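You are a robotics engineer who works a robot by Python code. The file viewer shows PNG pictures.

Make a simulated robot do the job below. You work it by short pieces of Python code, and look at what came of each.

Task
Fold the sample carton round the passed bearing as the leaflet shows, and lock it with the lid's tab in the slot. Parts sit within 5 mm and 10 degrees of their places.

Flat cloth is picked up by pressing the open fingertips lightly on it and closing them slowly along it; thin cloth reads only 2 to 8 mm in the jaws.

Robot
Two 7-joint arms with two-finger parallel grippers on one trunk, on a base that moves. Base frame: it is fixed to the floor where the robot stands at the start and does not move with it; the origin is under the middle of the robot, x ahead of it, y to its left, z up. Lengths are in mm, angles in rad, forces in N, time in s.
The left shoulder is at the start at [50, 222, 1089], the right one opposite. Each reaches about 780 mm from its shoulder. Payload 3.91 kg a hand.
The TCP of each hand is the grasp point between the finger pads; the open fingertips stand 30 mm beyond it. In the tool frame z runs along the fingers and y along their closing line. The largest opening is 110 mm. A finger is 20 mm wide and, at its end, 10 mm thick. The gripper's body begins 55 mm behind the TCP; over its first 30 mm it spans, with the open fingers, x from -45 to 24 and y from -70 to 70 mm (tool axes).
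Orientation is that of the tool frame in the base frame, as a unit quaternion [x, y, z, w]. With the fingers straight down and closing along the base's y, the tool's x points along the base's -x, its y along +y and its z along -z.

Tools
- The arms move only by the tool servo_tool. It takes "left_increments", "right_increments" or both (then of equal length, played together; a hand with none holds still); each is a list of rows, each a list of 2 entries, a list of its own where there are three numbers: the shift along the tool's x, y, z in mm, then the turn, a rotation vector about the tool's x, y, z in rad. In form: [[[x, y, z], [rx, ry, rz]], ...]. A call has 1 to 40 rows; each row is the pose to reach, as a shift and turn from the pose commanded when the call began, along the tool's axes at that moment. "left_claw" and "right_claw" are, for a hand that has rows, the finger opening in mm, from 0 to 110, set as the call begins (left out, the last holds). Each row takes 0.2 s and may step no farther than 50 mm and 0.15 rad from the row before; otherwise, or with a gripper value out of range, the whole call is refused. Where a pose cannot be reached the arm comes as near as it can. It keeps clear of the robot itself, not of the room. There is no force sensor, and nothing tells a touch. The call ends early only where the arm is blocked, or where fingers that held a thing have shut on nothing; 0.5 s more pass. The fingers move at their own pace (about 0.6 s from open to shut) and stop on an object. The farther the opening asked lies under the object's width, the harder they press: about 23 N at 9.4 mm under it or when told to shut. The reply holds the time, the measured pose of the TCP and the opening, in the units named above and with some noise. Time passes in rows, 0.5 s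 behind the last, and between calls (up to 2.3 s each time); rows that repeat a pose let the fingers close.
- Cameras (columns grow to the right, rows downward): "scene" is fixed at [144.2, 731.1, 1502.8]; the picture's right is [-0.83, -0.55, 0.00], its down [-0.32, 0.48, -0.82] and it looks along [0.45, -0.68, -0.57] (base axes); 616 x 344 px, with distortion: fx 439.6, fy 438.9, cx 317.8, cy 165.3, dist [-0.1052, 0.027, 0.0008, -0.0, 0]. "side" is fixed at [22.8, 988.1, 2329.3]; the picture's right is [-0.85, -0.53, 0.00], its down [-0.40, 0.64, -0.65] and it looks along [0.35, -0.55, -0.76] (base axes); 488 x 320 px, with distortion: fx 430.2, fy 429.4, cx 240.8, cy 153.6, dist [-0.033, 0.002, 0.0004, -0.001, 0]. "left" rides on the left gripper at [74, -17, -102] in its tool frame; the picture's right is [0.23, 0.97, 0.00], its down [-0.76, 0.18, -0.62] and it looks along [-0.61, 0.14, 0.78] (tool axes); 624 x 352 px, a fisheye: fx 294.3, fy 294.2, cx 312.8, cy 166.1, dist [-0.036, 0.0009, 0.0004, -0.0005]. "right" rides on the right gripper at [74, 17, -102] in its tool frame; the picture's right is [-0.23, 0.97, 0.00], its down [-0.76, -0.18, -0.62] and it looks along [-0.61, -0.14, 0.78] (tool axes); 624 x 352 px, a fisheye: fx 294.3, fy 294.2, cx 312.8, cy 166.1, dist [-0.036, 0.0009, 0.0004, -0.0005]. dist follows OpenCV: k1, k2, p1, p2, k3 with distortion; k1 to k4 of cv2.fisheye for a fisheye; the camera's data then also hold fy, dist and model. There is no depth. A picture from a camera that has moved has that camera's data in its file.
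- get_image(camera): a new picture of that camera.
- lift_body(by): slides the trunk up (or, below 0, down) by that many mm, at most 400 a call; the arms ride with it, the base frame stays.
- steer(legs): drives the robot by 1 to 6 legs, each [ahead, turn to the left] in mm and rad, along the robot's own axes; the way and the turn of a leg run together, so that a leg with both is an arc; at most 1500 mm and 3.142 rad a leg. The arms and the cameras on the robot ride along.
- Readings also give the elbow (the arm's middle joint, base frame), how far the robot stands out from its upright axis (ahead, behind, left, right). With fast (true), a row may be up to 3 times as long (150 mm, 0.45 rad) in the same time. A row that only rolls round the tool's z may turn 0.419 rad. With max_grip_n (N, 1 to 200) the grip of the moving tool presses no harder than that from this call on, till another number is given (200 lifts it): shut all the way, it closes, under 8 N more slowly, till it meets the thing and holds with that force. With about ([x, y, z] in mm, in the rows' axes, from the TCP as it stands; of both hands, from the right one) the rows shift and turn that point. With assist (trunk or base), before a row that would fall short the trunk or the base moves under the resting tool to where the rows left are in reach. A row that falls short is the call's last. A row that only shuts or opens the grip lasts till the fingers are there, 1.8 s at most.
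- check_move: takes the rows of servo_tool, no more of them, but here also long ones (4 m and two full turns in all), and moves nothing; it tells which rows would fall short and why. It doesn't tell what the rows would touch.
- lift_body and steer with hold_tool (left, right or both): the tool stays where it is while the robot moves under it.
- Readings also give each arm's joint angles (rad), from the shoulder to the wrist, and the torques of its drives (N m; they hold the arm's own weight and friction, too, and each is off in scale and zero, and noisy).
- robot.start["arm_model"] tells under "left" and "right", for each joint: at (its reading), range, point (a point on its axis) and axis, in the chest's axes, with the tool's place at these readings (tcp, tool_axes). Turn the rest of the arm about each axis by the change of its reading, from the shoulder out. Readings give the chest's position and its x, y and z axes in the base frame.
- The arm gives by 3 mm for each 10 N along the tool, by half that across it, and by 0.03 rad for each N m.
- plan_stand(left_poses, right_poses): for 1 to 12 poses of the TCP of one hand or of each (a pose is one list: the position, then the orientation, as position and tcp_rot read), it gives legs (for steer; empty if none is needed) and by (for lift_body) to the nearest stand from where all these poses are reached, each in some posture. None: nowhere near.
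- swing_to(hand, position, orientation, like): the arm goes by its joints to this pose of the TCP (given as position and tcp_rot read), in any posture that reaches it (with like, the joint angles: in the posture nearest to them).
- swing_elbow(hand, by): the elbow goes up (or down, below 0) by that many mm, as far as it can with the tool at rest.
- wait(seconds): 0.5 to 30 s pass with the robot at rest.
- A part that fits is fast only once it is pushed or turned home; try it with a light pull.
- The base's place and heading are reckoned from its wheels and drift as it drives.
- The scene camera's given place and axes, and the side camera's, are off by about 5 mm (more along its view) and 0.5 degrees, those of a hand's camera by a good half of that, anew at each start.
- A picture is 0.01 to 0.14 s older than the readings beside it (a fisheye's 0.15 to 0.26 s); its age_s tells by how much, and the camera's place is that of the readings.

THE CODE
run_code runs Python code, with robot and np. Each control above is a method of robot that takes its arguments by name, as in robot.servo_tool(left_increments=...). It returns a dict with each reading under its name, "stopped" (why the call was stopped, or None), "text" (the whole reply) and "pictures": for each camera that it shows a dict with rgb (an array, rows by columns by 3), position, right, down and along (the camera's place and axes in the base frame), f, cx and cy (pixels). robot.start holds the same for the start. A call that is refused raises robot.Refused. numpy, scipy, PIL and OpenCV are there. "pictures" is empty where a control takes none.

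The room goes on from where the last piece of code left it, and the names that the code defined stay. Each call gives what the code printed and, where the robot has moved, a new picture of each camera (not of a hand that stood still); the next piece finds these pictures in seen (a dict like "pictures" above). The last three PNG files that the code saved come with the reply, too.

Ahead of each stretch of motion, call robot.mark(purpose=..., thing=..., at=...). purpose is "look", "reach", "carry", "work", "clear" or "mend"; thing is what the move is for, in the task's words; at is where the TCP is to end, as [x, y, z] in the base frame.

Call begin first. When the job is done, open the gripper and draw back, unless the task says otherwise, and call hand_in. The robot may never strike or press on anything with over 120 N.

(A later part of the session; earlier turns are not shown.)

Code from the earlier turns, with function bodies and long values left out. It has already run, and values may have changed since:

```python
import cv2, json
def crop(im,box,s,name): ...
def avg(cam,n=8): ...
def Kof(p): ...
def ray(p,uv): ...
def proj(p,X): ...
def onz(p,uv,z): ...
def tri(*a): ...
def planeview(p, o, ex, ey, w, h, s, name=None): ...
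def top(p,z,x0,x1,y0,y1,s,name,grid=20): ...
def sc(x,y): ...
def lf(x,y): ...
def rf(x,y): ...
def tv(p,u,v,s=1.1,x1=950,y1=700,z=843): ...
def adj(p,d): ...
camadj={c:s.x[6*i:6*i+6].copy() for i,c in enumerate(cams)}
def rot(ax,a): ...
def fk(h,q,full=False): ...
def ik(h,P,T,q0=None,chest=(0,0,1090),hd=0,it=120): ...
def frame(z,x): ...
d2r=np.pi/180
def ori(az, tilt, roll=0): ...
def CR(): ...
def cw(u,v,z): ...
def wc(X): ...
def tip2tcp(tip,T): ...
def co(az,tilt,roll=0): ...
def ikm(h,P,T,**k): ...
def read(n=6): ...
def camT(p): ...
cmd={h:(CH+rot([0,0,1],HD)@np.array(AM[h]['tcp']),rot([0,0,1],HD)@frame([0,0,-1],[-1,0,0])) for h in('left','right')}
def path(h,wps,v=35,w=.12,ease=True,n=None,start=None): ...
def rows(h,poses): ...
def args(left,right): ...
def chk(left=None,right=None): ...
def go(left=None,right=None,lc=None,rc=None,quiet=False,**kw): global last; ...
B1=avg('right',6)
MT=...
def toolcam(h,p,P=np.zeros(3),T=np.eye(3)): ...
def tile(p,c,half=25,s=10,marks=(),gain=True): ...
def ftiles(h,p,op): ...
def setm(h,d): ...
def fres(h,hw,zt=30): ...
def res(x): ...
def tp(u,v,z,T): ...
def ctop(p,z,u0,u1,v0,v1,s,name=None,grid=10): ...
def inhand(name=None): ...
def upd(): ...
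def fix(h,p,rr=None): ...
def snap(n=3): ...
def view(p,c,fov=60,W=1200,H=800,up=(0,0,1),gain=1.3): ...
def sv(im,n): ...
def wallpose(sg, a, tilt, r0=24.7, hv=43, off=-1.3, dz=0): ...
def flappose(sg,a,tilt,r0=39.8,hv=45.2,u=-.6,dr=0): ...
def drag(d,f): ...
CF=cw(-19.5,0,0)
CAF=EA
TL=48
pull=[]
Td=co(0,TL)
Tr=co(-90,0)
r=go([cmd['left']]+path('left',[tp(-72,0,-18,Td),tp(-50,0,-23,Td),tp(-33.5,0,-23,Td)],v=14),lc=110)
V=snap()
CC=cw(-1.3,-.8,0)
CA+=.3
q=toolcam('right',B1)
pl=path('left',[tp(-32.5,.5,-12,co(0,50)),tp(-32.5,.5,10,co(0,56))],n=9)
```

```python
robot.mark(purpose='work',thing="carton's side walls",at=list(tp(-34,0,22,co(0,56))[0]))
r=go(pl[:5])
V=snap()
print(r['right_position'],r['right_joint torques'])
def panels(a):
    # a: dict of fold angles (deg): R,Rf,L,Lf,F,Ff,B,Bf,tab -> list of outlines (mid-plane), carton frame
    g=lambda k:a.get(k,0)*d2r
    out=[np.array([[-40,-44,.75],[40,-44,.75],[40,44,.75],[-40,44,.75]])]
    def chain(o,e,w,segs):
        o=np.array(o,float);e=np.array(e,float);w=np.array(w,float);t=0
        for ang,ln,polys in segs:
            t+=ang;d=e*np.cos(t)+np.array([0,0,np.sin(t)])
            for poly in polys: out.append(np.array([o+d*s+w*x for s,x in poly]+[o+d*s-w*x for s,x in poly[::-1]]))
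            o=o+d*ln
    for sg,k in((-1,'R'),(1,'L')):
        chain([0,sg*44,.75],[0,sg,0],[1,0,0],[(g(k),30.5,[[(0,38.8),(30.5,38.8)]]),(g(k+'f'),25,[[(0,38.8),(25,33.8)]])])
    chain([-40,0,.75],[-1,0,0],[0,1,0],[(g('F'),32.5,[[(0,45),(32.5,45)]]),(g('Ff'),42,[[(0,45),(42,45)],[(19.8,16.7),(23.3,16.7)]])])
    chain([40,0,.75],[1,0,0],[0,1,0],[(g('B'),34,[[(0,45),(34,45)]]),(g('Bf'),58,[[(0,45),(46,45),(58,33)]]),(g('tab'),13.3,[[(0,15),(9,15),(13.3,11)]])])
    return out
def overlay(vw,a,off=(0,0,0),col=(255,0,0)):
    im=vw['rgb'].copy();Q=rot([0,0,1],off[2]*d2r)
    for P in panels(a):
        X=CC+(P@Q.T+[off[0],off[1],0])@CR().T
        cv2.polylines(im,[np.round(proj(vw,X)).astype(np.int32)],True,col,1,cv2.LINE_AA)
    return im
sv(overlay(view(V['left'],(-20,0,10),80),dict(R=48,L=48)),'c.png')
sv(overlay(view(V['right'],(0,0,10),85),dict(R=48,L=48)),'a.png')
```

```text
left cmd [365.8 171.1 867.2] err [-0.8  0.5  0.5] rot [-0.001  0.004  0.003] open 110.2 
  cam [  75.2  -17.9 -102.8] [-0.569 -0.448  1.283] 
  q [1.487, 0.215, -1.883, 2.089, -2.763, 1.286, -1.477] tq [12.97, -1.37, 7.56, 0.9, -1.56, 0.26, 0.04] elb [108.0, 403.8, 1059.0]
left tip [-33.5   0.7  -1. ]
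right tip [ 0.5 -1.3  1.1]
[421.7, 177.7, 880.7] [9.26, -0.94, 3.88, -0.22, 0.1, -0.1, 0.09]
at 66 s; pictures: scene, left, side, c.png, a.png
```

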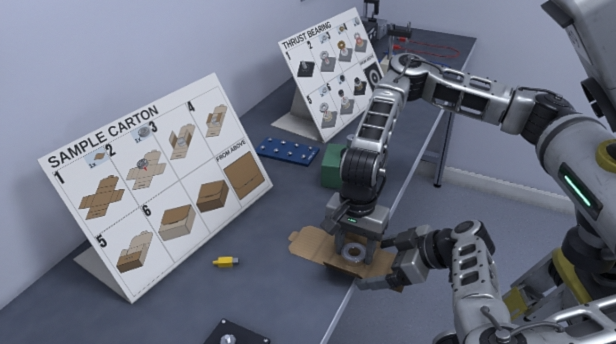

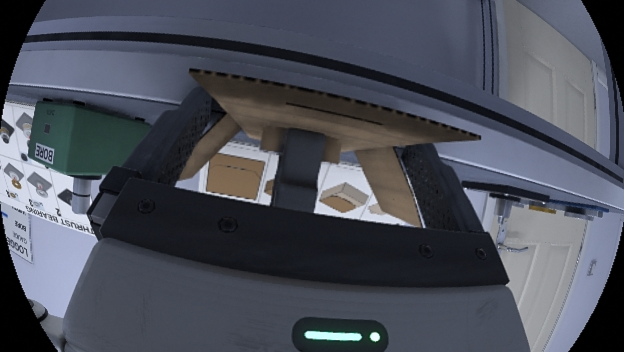

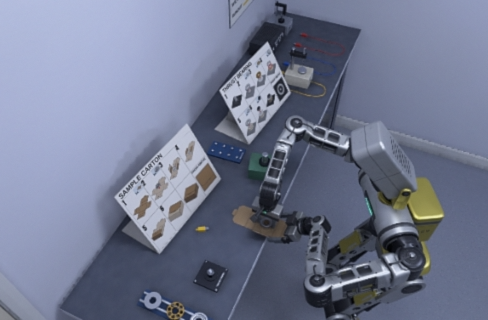

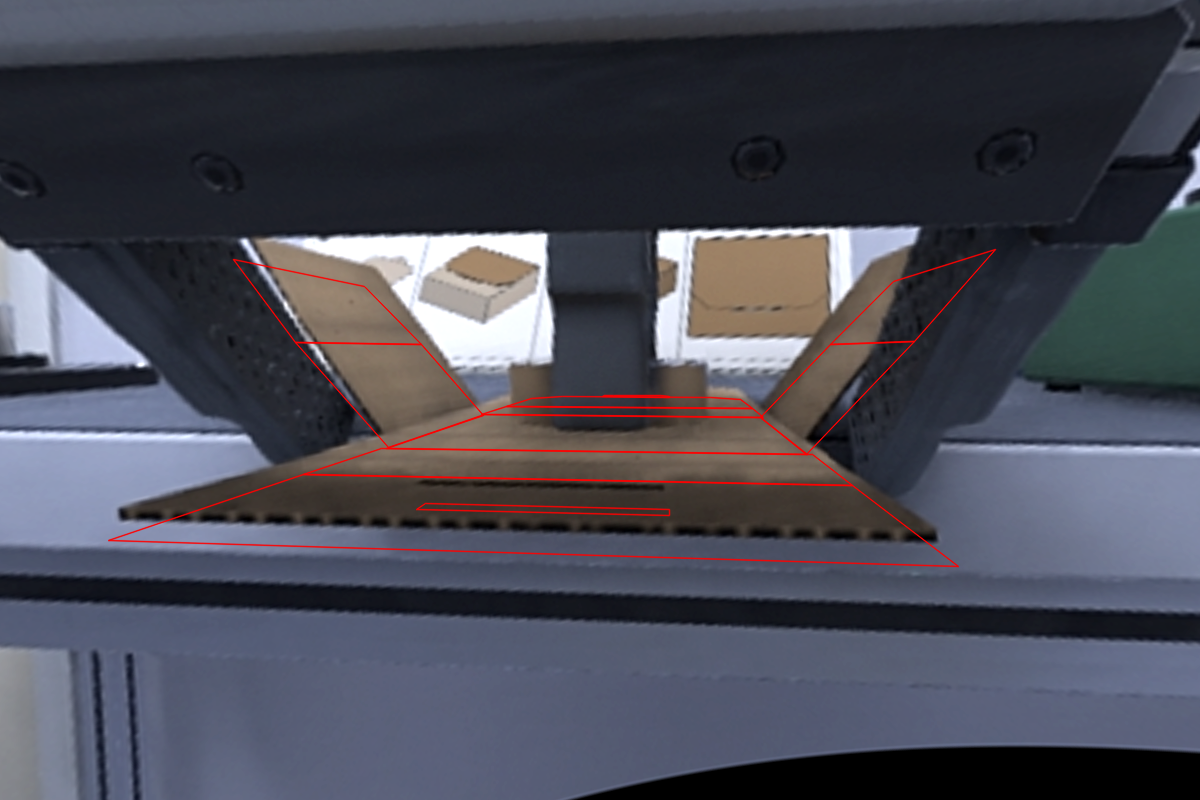

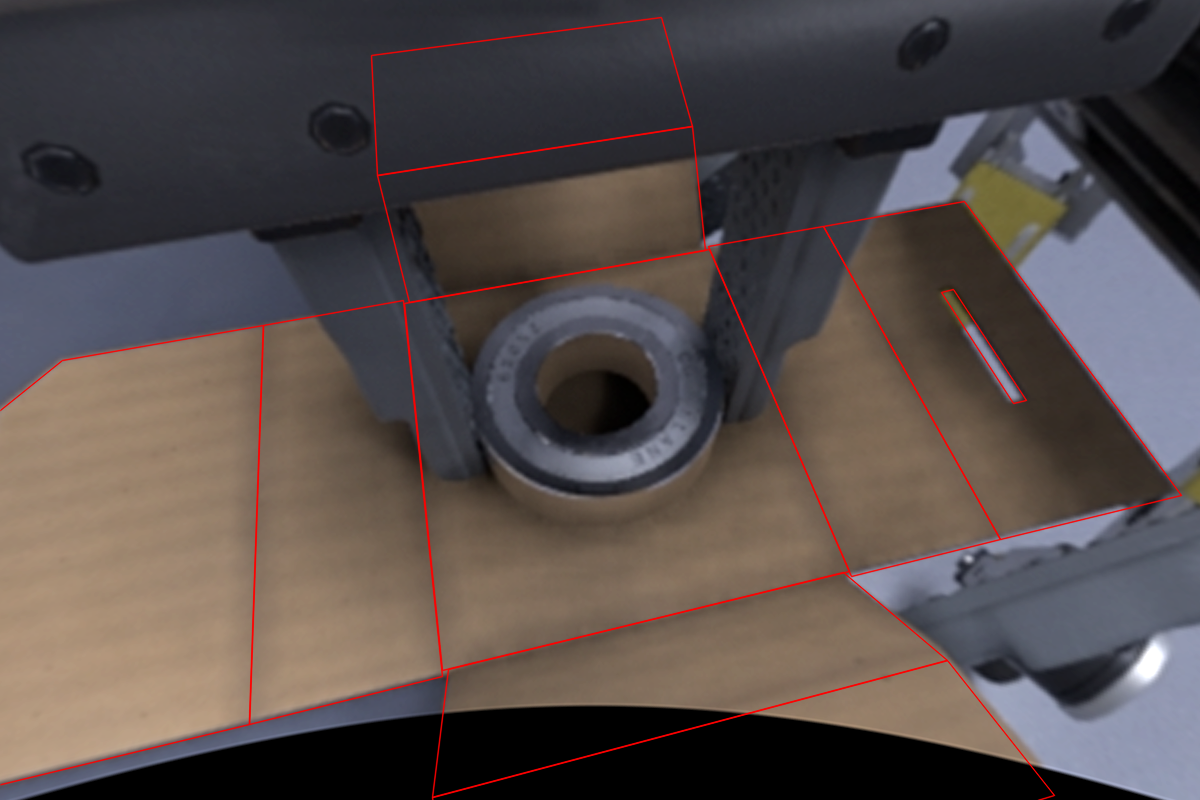

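```python
T56=co(0,56)
r=go(path('left',[tp(-31.5,0,12,T56),tp(-31.5,-.3,32,T56)],n=6))
r=go([cmd['left']],lc=78)
V=snap()
a=overlay(view(V['right'],(0,0,10),85,900,700),dict(R=105,L=105))
b=overlay(view(V['left'],(-20,0,20),70,900,600),dict(R=105,L=105))
r=go([cmd['left']],lc=100)
V=snap()
a2=overlay(view(V['right'],(0,0,10),85,900,700),dict(R=90,L=90))
b2=overlay(view(V['left'],(-20,0,20),70,900,600),dict(R=90,L=90))
sv(np.hstack([a,a2]),'a.png');sv(np.vstack([b,b2]),'b.png')
```

```text
left cmd [365.9 170.3 898.8] err [-1.4  0.7  0.2] rot [ 0.004 -0.002  0.003] open 110.2 
  cam [  75.1  -16.9 -103.9] [-0.572 -0.449  1.288] 
  q [1.532, 0.222, -1.847, 2.14, -2.765, 1.332, -1.47] tq [11.94, -0.82, 6.63, 0.91, -0.94, 0.21, -0.01] elb [107.1, 407.8, 1072.2]
left cmd [365.9 170.3 898.8] err [-1.1  0.3  0.5] rot [ 0.004 -0.002  0.003] open 77.2 
  cam [  74.1  -18.  -103.7] [-0.572 -0.45   1.289] 
  q [1.532, 0.22, -1.847, 2.14, -2.766, 1.333, -1.47] tq [11.53, -1.65, 6.45, 0.41, -0.85, 0.05, -0.03] elb [107.2, 406.9, 1069.9]
left tip [-32.6  -0.2  32.7]
right tip [-0.  -1.5  1.1]
left cmd [365.9 170.3 898.8] err [-0.7 -0.5  0.4] rot [ 0.004 -0.002  0.003] open 100.2 
  cam [  74.2  -17.9 -103.1] [-0.573 -0.451  1.289] 
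  q [1.531, 0.22, -1.847, 2.138, -2.768, 1.333, -1.47] tq [11.41, -1.43, 6.39, 0.86, -0.92, 0.12, 0.01] elb [107.2, 406.9, 1069.9]
left tip [-32.3  -0.7  32.6]
right tip [-0.1 -1.4  1.1]
at 74 s; pictures: scene, left, side, a.png, b.png
```

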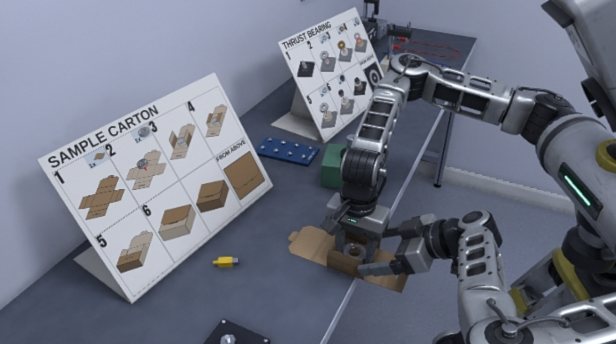

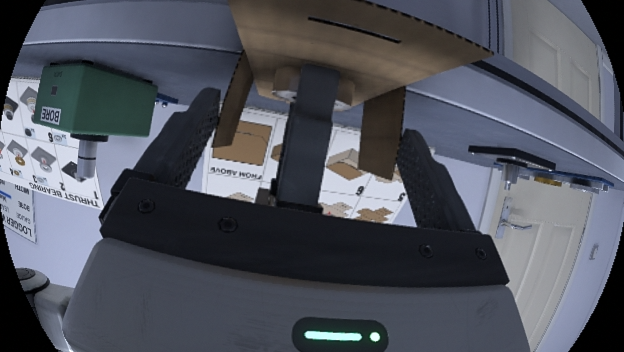

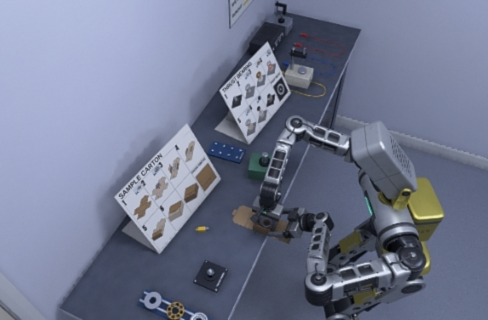

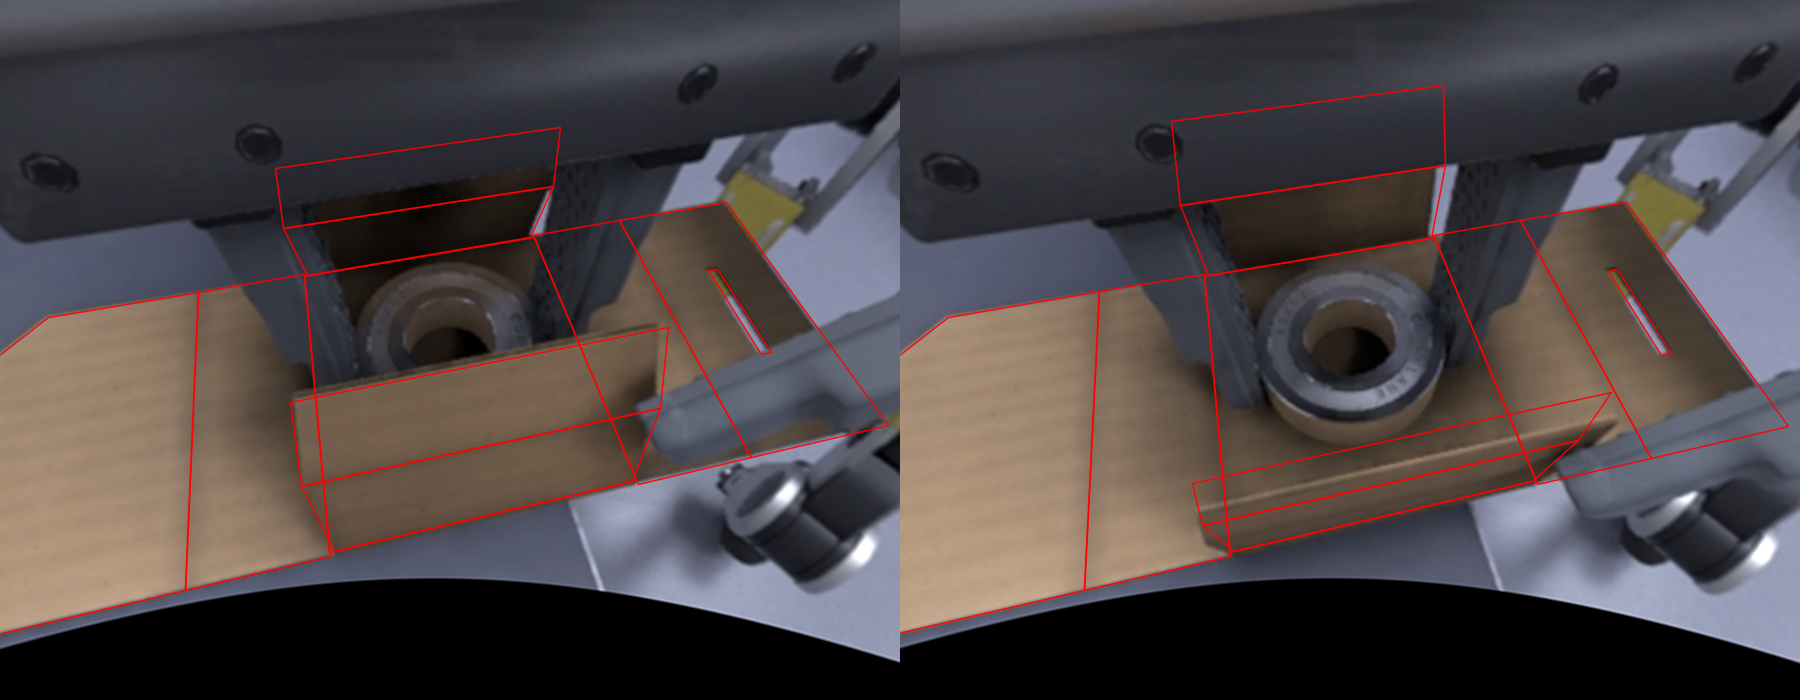

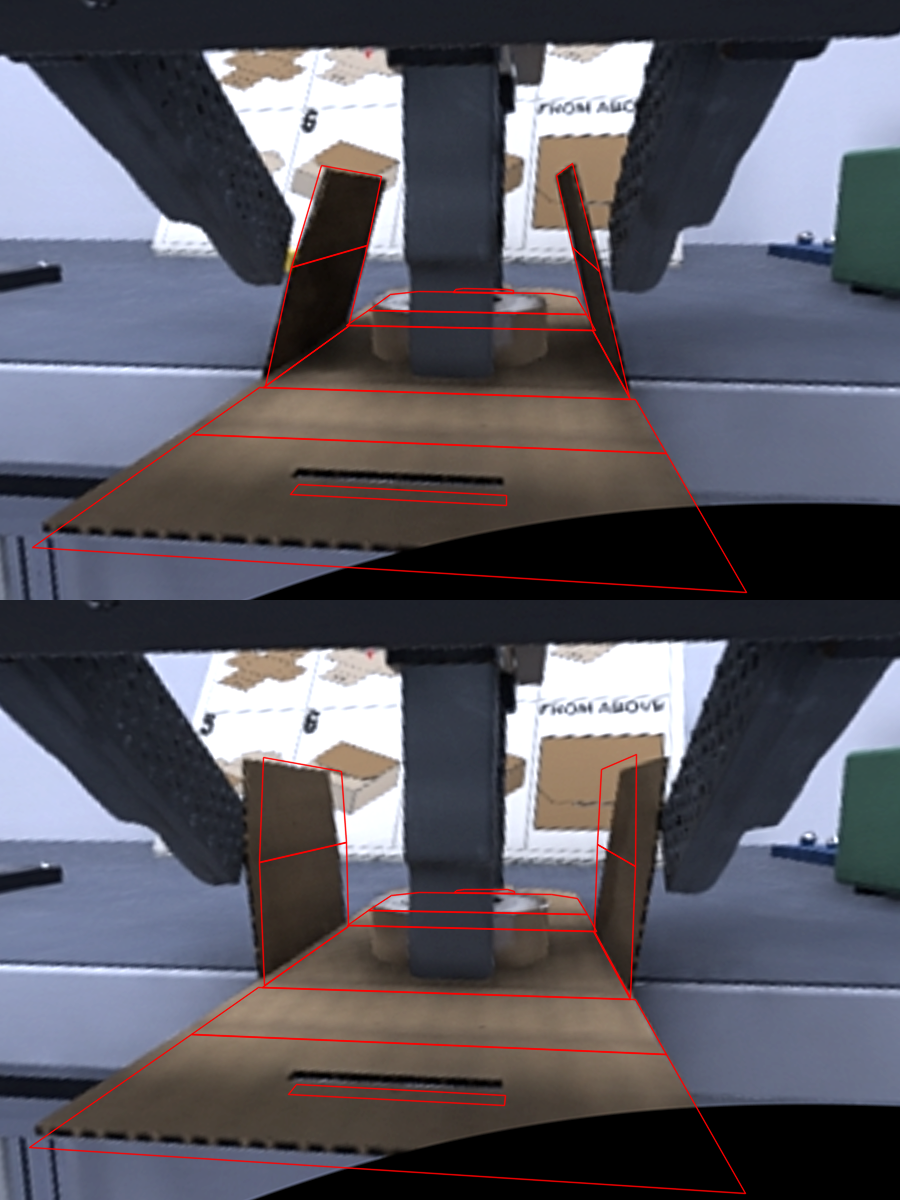

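```python
r=go([cmd['left']],lc=62.5)
V=snap(2)
b=overlay(view(V['left'],(-20,0,20),70,900,600),dict(R=120,L=120))
r=go([cmd['left']],lc=110)
V=snap()
b2=overlay(view(V['left'],(-20,0,20),70,900,600),dict(R=90,L=90))
sv(np.vstack([b,b2]),'b.png')
```

```text
left cmd [365.9 170.3 898.8] err [-1.1 -0.6  0.9] rot [0.002 0.    0.005] open 61.0 
  cam [  73.2  -19.1 -103.4] [-0.572 -0.447  1.288] 
  q [1.532, 0.222, -1.845, 2.138, -2.763, 1.332, -1.47] tq [11.67, -1.48, 6.46, 1.01, -0.78, 0.16, 0.05] elb [107.3, 408.2, 1073.0]
left tip [-32.5  -1.1  33. ]
right tip [-0.2 -1.5  1.1]
left cmd [365.9 170.3 898.8] err [-1.1 -0.5  0.4] rot [ 0.003 -0.002  0.005] open 109.7 
  cam [  74.5  -17.8 -103.2] [-0.573 -0.449  1.288] 
  q [1.532, 0.222, -1.847, 2.138, -2.766, 1.332, -1.47] tq [11.81, -0.9, 6.79, 1.15, -0.84, 0.16, 0.04] elb [107.3, 408.2, 1073.0]
left tip [-32.6  -0.6  32.4]
right tip [-0.2 -1.5  1.1]
at 76 s; pictures: scene, left, side, b.png
```

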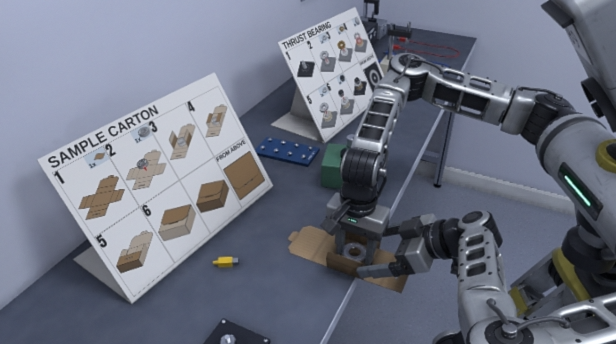

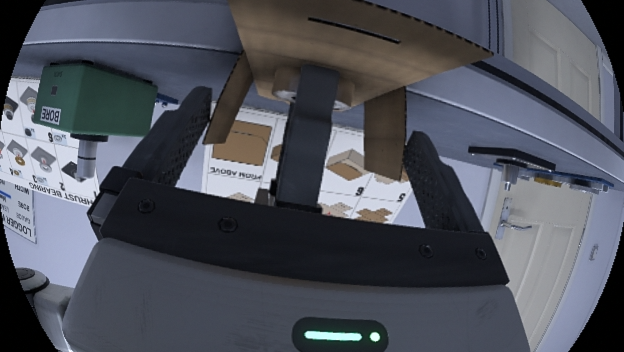

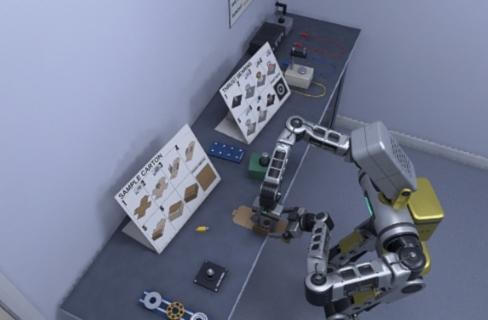

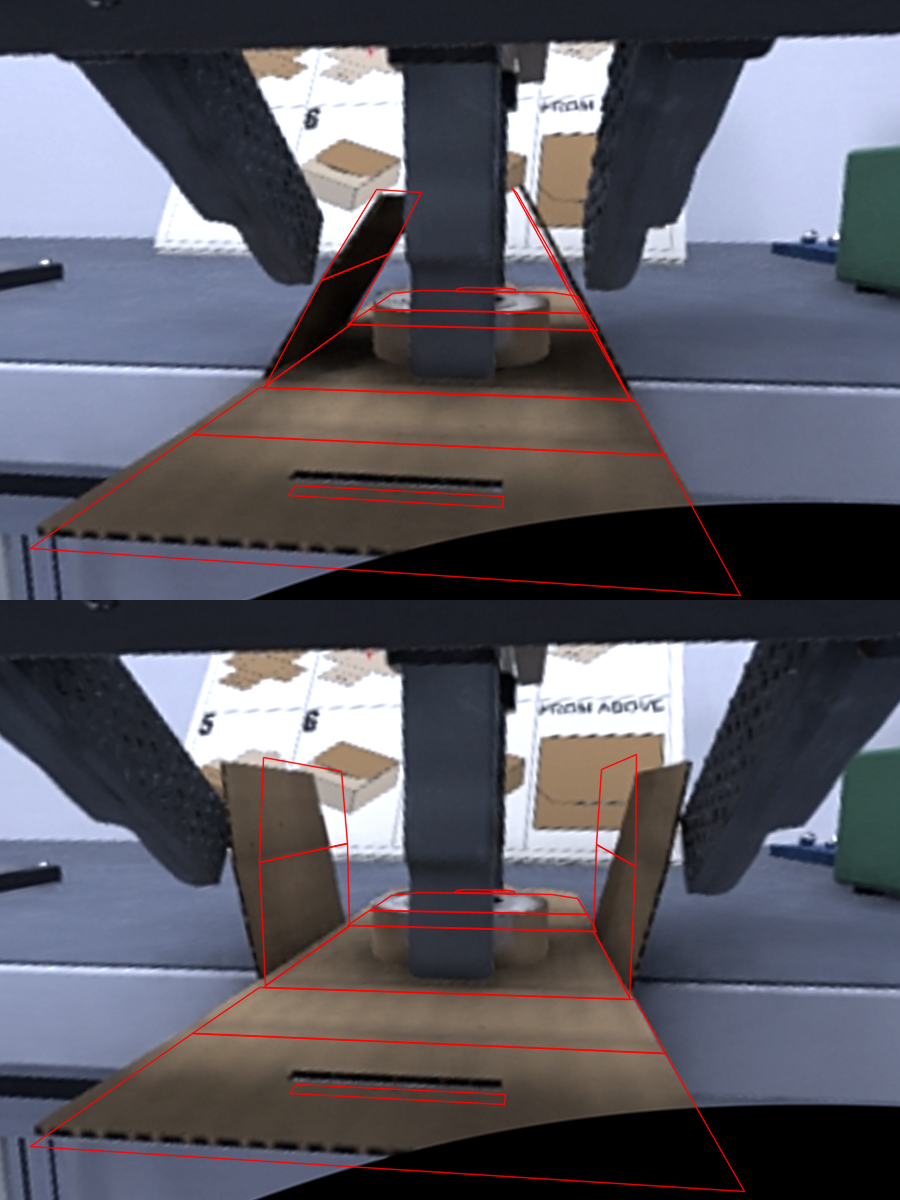

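```python
r=go(path('left',[tp(-33,0,6,T56)],n=4))
V=snap()
sv(overlay(view(V['left'],(-20,0,20),80),dict(R=65,L=65)),'b.png')
sv(overlay(view(V['right'],(0,20,10),85),dict(R=65,L=65)),'a.png')
```

```text
left cmd [364.4 170.4 872.8] err [-1.   0.6  0.8] rot [ 0.003 -0.002  0.005] open 109.7 
  cam [  73.   -18.4 -103.4] [-0.572 -0.449  1.288] 
  q [1.48, 0.216, -1.899, 2.112, -2.845, 1.316, -1.442] tq [10.91, -0.84, 6.15, 1.32, -0.97, 0.15, 0.04] elb [109.2, 406.3, 1053.2]
left tip [-33.7   0.2   7.1]
right tip [-0.2 -1.6  1.1]
at 77 s; pictures: scene, left, side, b.png, a.png
```

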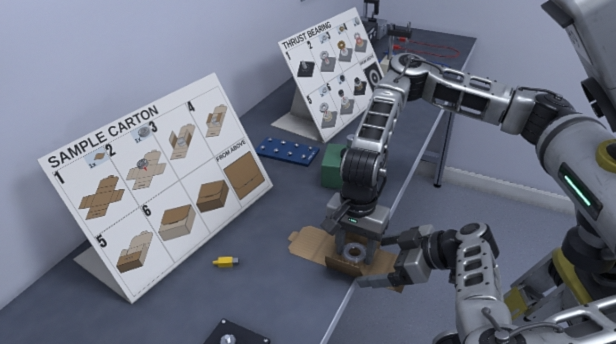

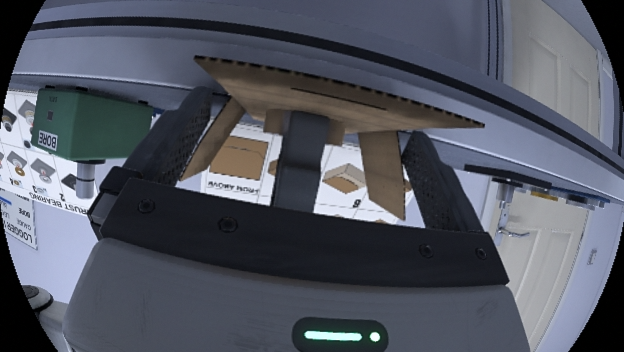

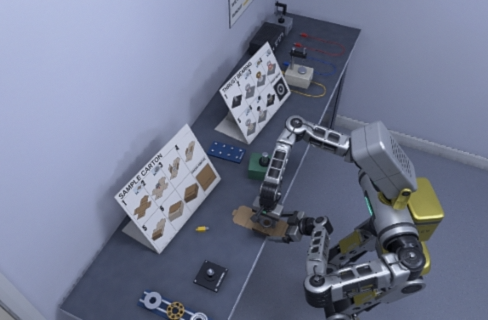

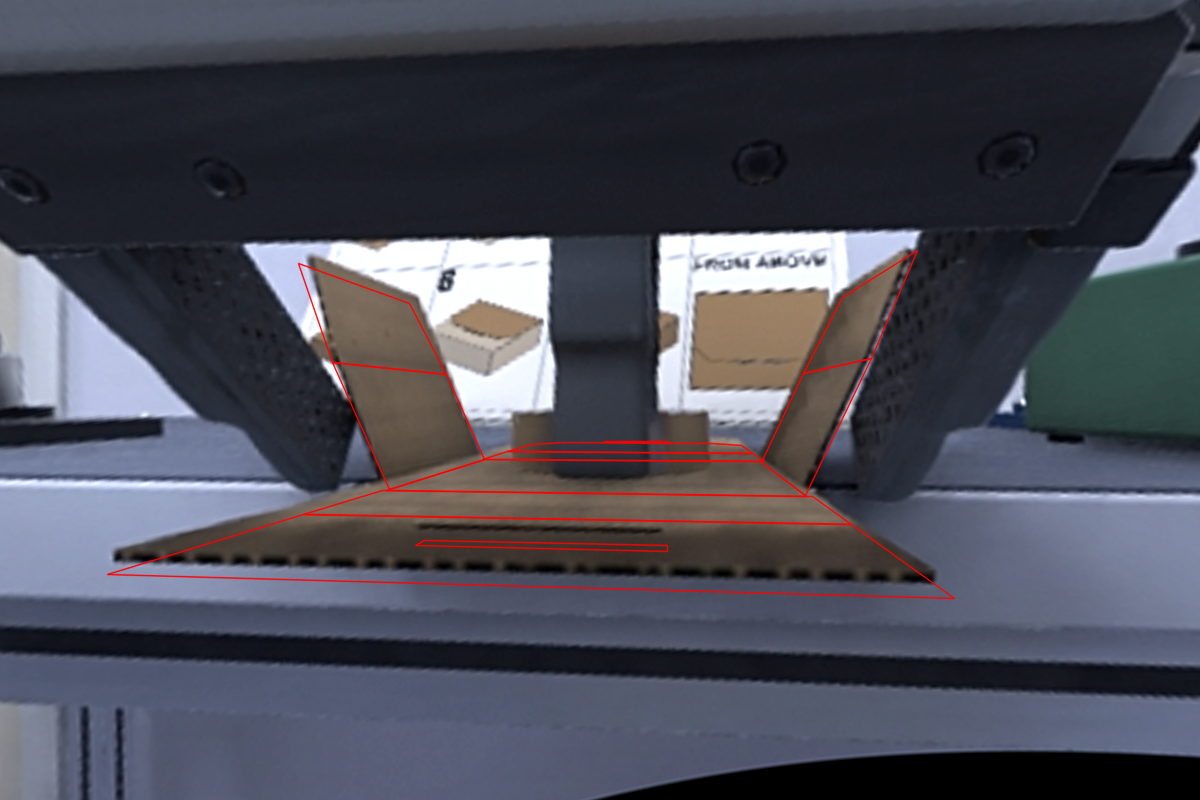

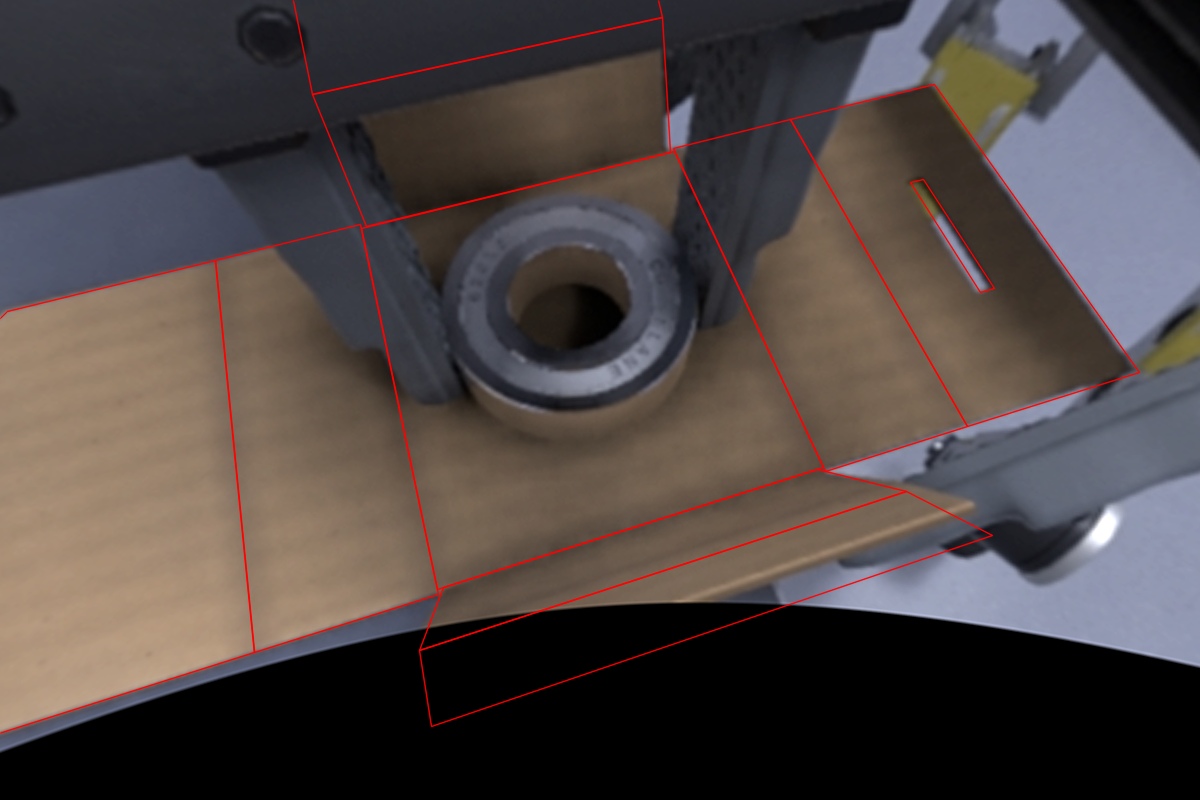

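```python
robot.mark(purpose='look',thing="carton's side walls",at=list(tp(-33,0,-10,co(0,52))[0]))
r=go(path('left',[tp(-33,0,-10,co(0,52))],n=3))
V=snap()
sv(overlay(view(V['left'],(-20,0,20),80),dict(R=45,L=45)),'b.png')
```

```text
left cmd [365.6 170.6 858.5] err [-0.8 -0.1  1.3] rot [-0.    -0.002  0.007] open 109.7 
  cam [  74.2  -17.3 -102.7] [-0.572 -0.45   1.286] 
  q [1.475, 0.208, -1.897, 2.073, -2.772, 1.279, -1.471] tq [11.08, -2.1, 6.23, 0.96, -0.93, 0.09, 0.01] elb [110.2, 405.6, 1051.4]
left tip [-33.7   0.1  -9. ]
right tip [-0.1 -1.6  1.1]
at 79 s; pictures: scene, left, side, b.png
```

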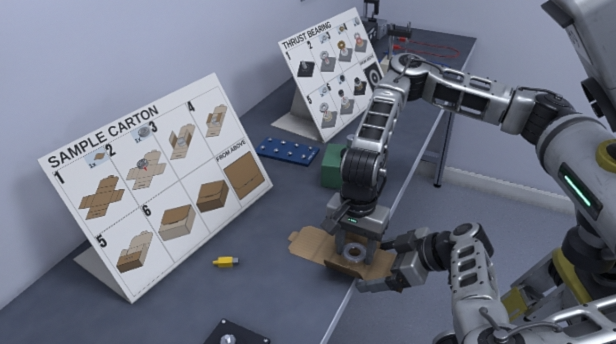

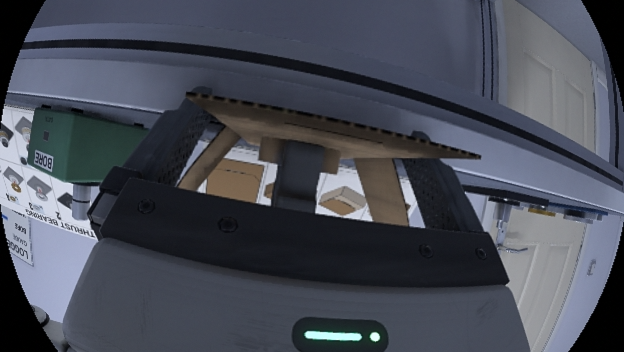

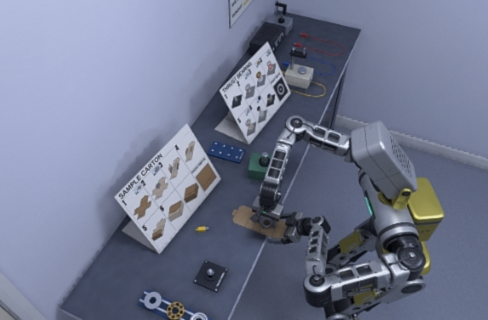

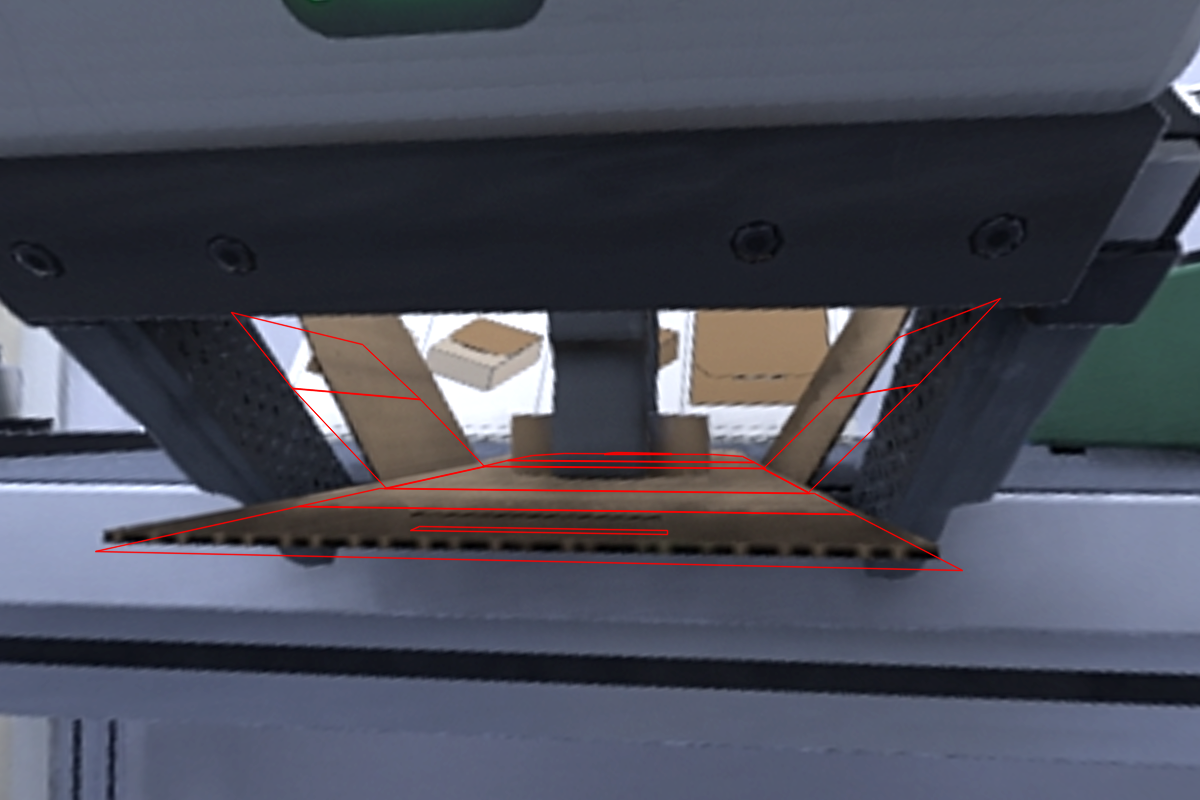

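```python
T52=co(0,52);Tq=co(180,0)
robot.mark(purpose='work',thing="carton's side walls",at=list(tp(-32,0,20,T52)[0]))
r=go(path('left',[tp(-32,0,20,T52)],n=4))
r=go([cmd['left']],[tp(-.6,-.6,1.5,Tr)],lc=89,rc=59)
robot.mark(purpose='reach',thing="carton's side flaps",at=list(tp(22,0,38,Tq)[0]))
pr1=path('right',[tp(-.6,-.6,25,Tr),tp(6,0,64,co(-112,0))],n=5)
pr2=path('right',[tp(17,0,68,co(-160,0)),tp(22,0,62,Tq)],n=6,start=pr1[-1],w=.14,ease=False)
pr2=path('right',[tp(17,0,68,co(-160,0)),tp(22,0,62,Tq)],n=9,start=pr1[-1],ease=False)
chk(right=pr1+pr2)
r=go(right=pr1,quiet=True)
r=go(right=pr2,rc=102)
V=snap()
sv(overlay(view(V['left'],(-20,0,20),80),dict(R=90,L=90)),'b.png')
sv(overlay(view(V['right'],(0,0,20),70),dict(R=90,L=90)),'a.png')
```

```text
left cmd [366.6 170.7 888.5] err [-1.   0.2  1.2] rot [ 0.002 -0.002  0.008] open 109.7 
  cam [  73.8  -18.4 -102.8] [-0.572 -0.447  1.285] 
  q [1.536, 0.215, -1.841, 2.105, -2.683, 1.299, -1.499] tq [11.58, -1.55, 6.37, 1.23, -0.92, 0.18, 0.01] elb [107.6, 405.4, 1070.7]
left cmd [366.6 170.7 888.5] err [-1.   0.4  1.6] rot [ 0.001 -0.004 -0.003] open 86.6 
  cam [  73.5  -16.6 -103.7] [-0.566 -0.455  1.289] 
  q [1.539, 0.22, -1.841, 2.108, -2.684, 1.292, -1.504] tq [11.76, -0.84, 6.4, 0.66, -0.85, 0.05, 0.0] elb [108.3, 406.5, 1071.2]
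right cmd [421.1 178.3 881.5] err [ 0.3 -0.6  0. ] rot [ 0.002 -0.001  0.003] open 59.0 
  cam [  73.9   17.4 -102.9] [-0.479 -0.602  1.721] 
  q [1.737, 0.532, -1.838, 1.717, -1.452, 1.37, 0.106] tq [11.69, 0.8, 5.53, -1.42, -0.36, 0.1, 0.05] elb [473.2, -100.2, 1127.9]
every row is in reach
right cmd [443.4 182.2 942. ] err [ 0.5 -1.3  0.5] rot [ 0.004 -0.002 -0.002] open 101.8 
  cam [  74.1   18.6 -103.2] [-0.475 -0.607  1.723] 
  q [1.909, 0.52, -1.892, 1.63, -1.285, 1.41, 1.564] tq [12.8, 0.09, 5.99, -1.3, 0.0, 0.04, 0.05] elb [464.5, -106.4, 1172.5]
left tip [-32.1  -0.3  21. ]
right tip [22.3 -1.2 62.6]
at 84 s; pictures: scene, right, left, side, b.png, a.png
```

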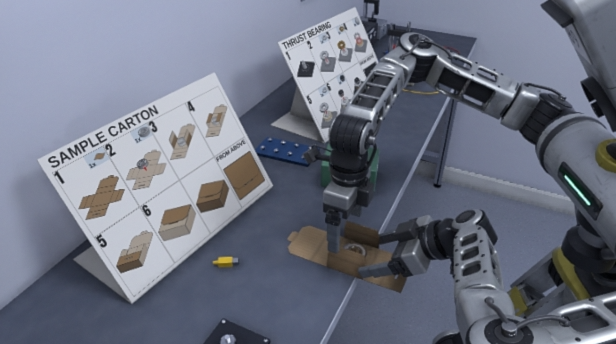

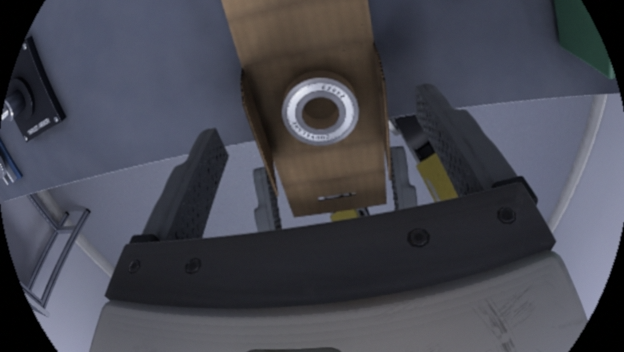

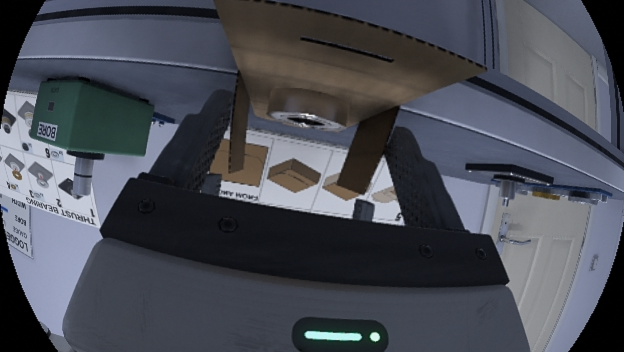

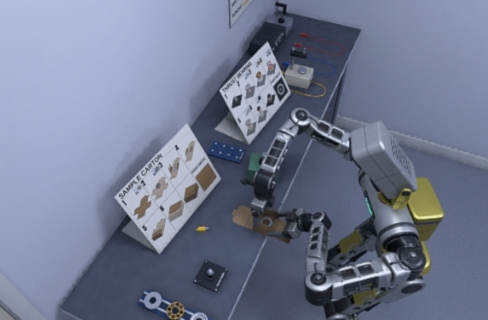

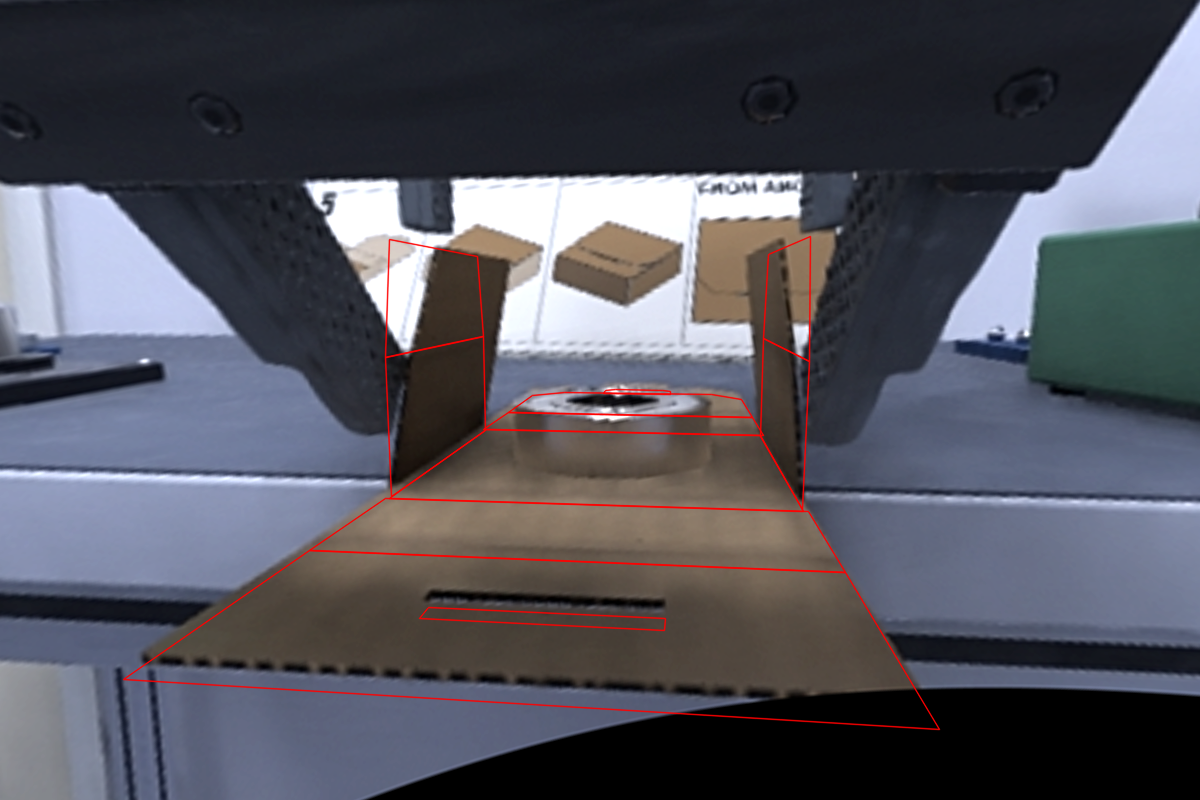

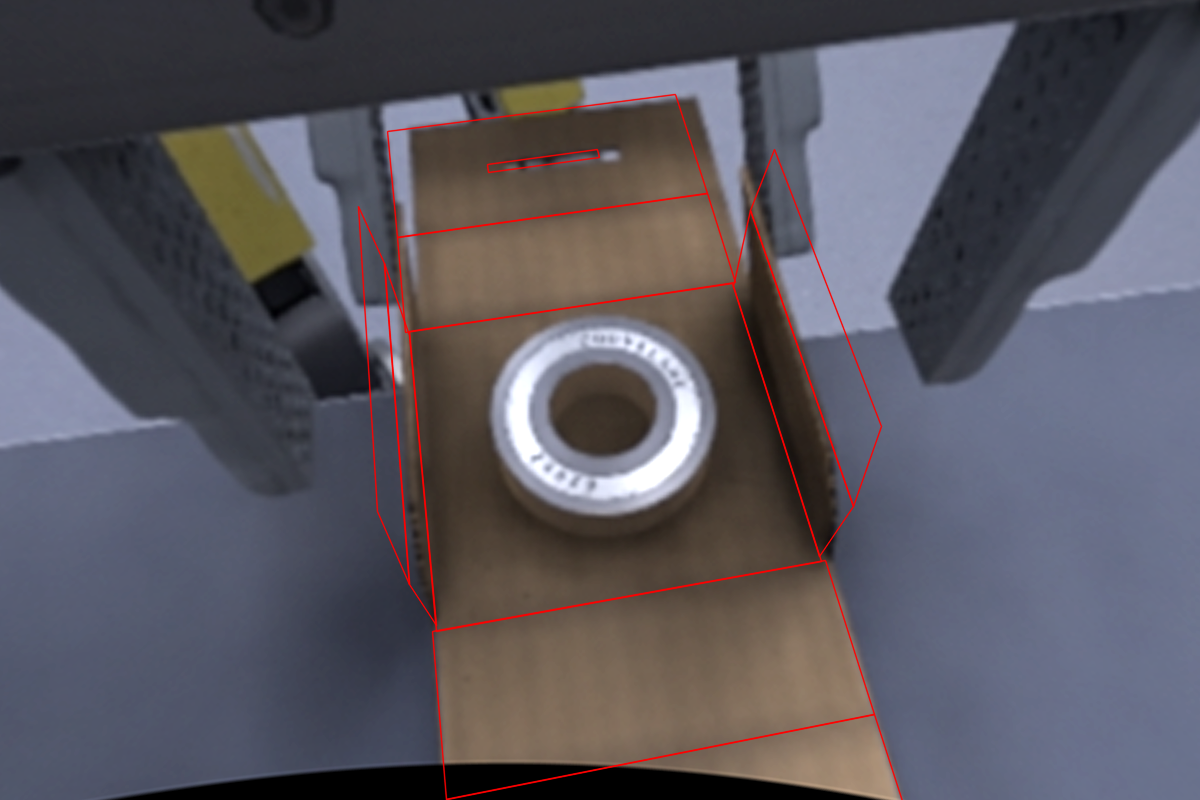

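```python
ctop(V['right'],1.5,-125,80,-150,150,4.5,'a.png')
S4=adj(avg('scene',6),camadj['scene'])
ctop(S4,1.5,-125,160,-150,150,3.5,'b.png',grid=20)
```

```text
at 84 s; pictures: a.png, b.png
```

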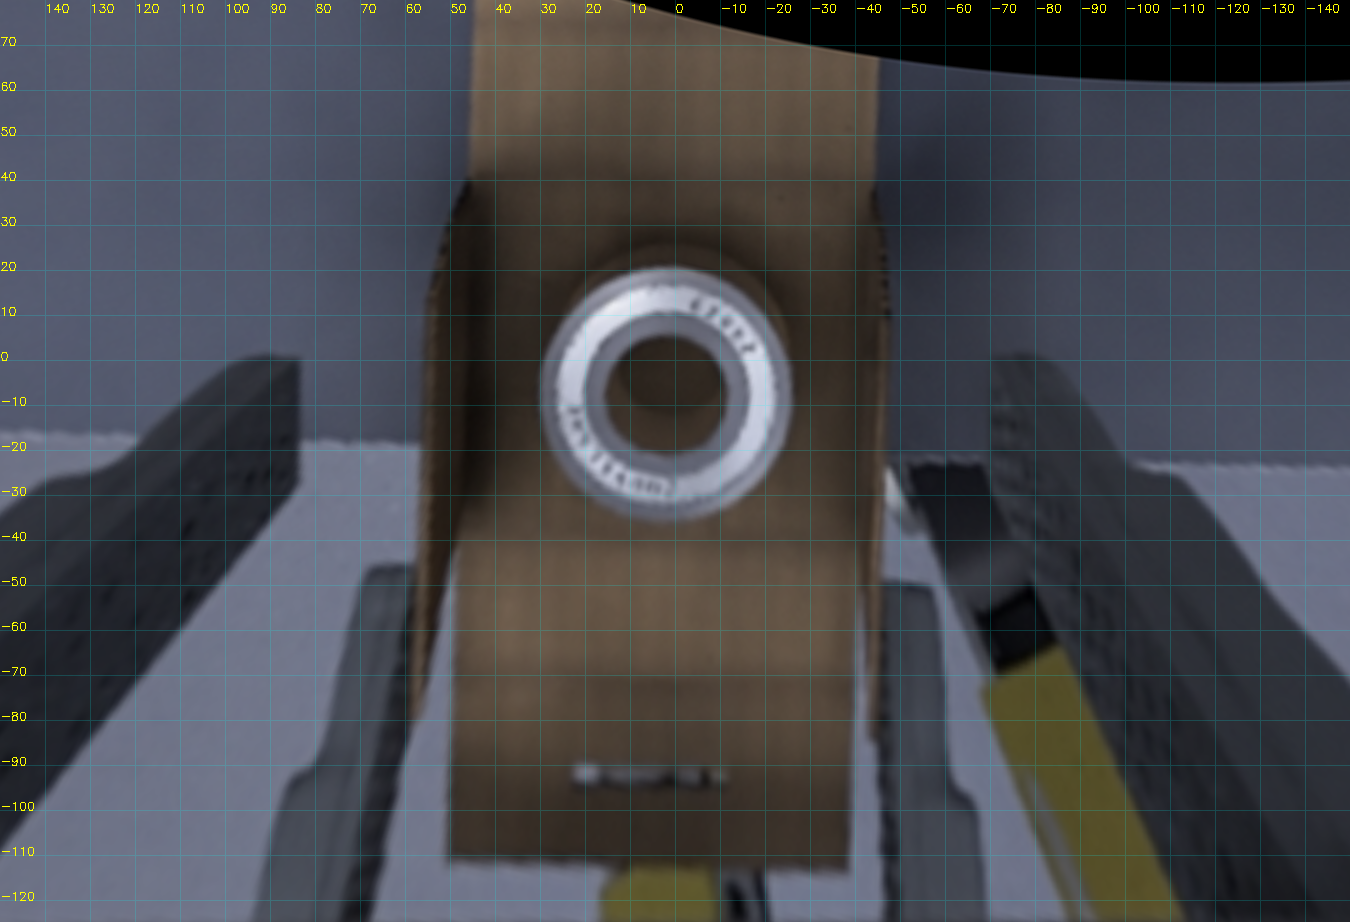

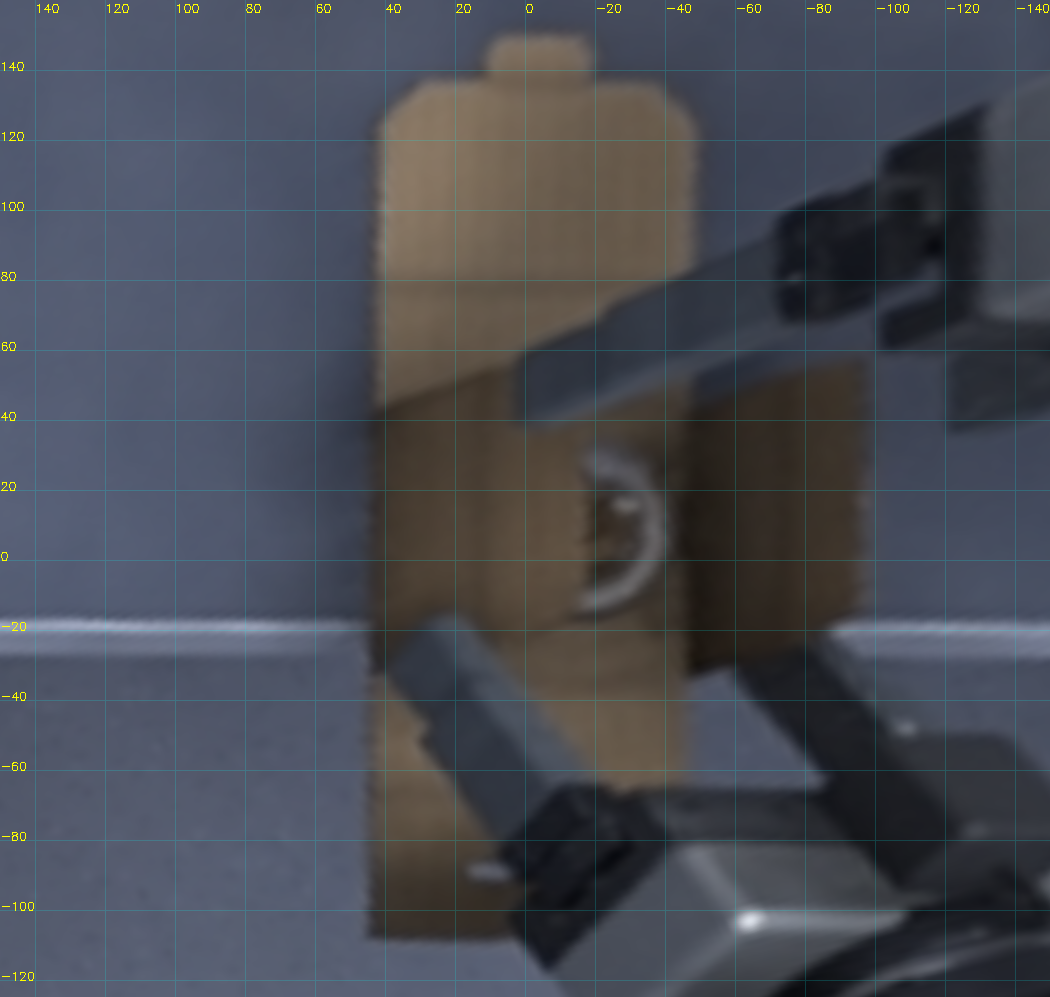

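```python
Tq=co(178.5,0)
r=go(right=path('right',[tp(22,2.8,38,Tq)],n=3))
r=go([cmd['left']],[cmd['right']],rc=92,lc=96)
r=go(path('left',[tp(-51,0,13,T52)],n=3),quiet=True)
r=go([cmd['left']]*2+path('left',[tp(-34.5,0,10.5,T52)],n=3),lc=61)
V=snap()
sv(overlay(view(V['left'],(-20,0,20),80),dict(R=88,L=88)),'b.png')
sv(overlay(view(V['right'],(0,0,20),70),dict(R=88,L=88),(0,2.6,-1.9)),'a.png')
```

```text
right cmd [443. 185. 918.] err [0.4 0.8 0. ] rot [0.002 0.002 0.004] open 101.8 
  cam [  75.4   16.3 -103. ] [-0.478 -0.604  1.72 ] 
  q [1.868, 0.508, -1.911, 1.625, -1.319, 1.37, 1.592] tq [12.44, 0.04, 5.88, -1.14, -0.07, -0.05, 0.09] elb [468.3, -97.7, 1159.7]
left cmd [366.6 170.7 888.5] err [-0.1 -0.9  1. ] rot [ 0.001 -0.004  0.001] open 96.4 
  cam [  73.6  -16.6 -102.4] [-0.572 -0.451  1.288] 
  q [1.536, 0.216, -1.845, 2.107, -2.688, 1.297, -1.499] tq [11.27, -1.44, 6.45, 0.78, -0.88, 0.04, 0.01] elb [106.3, 410.0, 1075.5]
right cmd [443. 185. 918.] err [ 0.4  0.7 -0.1] rot [-0.     0.002  0.004] open 92.0 
  cam [  75.4   16.4 -102.9] [-0.478 -0.604  1.72 ] 
  q [1.868, 0.508, -1.911, 1.625, -1.319, 1.368, 1.592] tq [12.81, -0.46, 6.15, -1.45, 0.0, 0.03, 0.04] elb [467.2, -98.6, 1161.9]
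left cmd [364.2 170.4 879. ] err [-0.4 -0.3  0.7] rot [ 0.001 -0.004  0.001] open 61.1 
  cam [  74.2  -17.7 -102.9] [-0.568 -0.452  1.287] 
  q [1.517, 0.216, -1.864, 2.108, -2.719, 1.299, -1.485] tq [11.07, -1.91, 6.17, 0.66, -0.94, 0.01, 0.03] elb [110.8, 407.9, 1066.9]
left tip [-34.9  -0.5  11.1]
right tip [22.8  3.5 38.2]
at 88 s; pictures: scene, right, left, side, b.png, a.png
```

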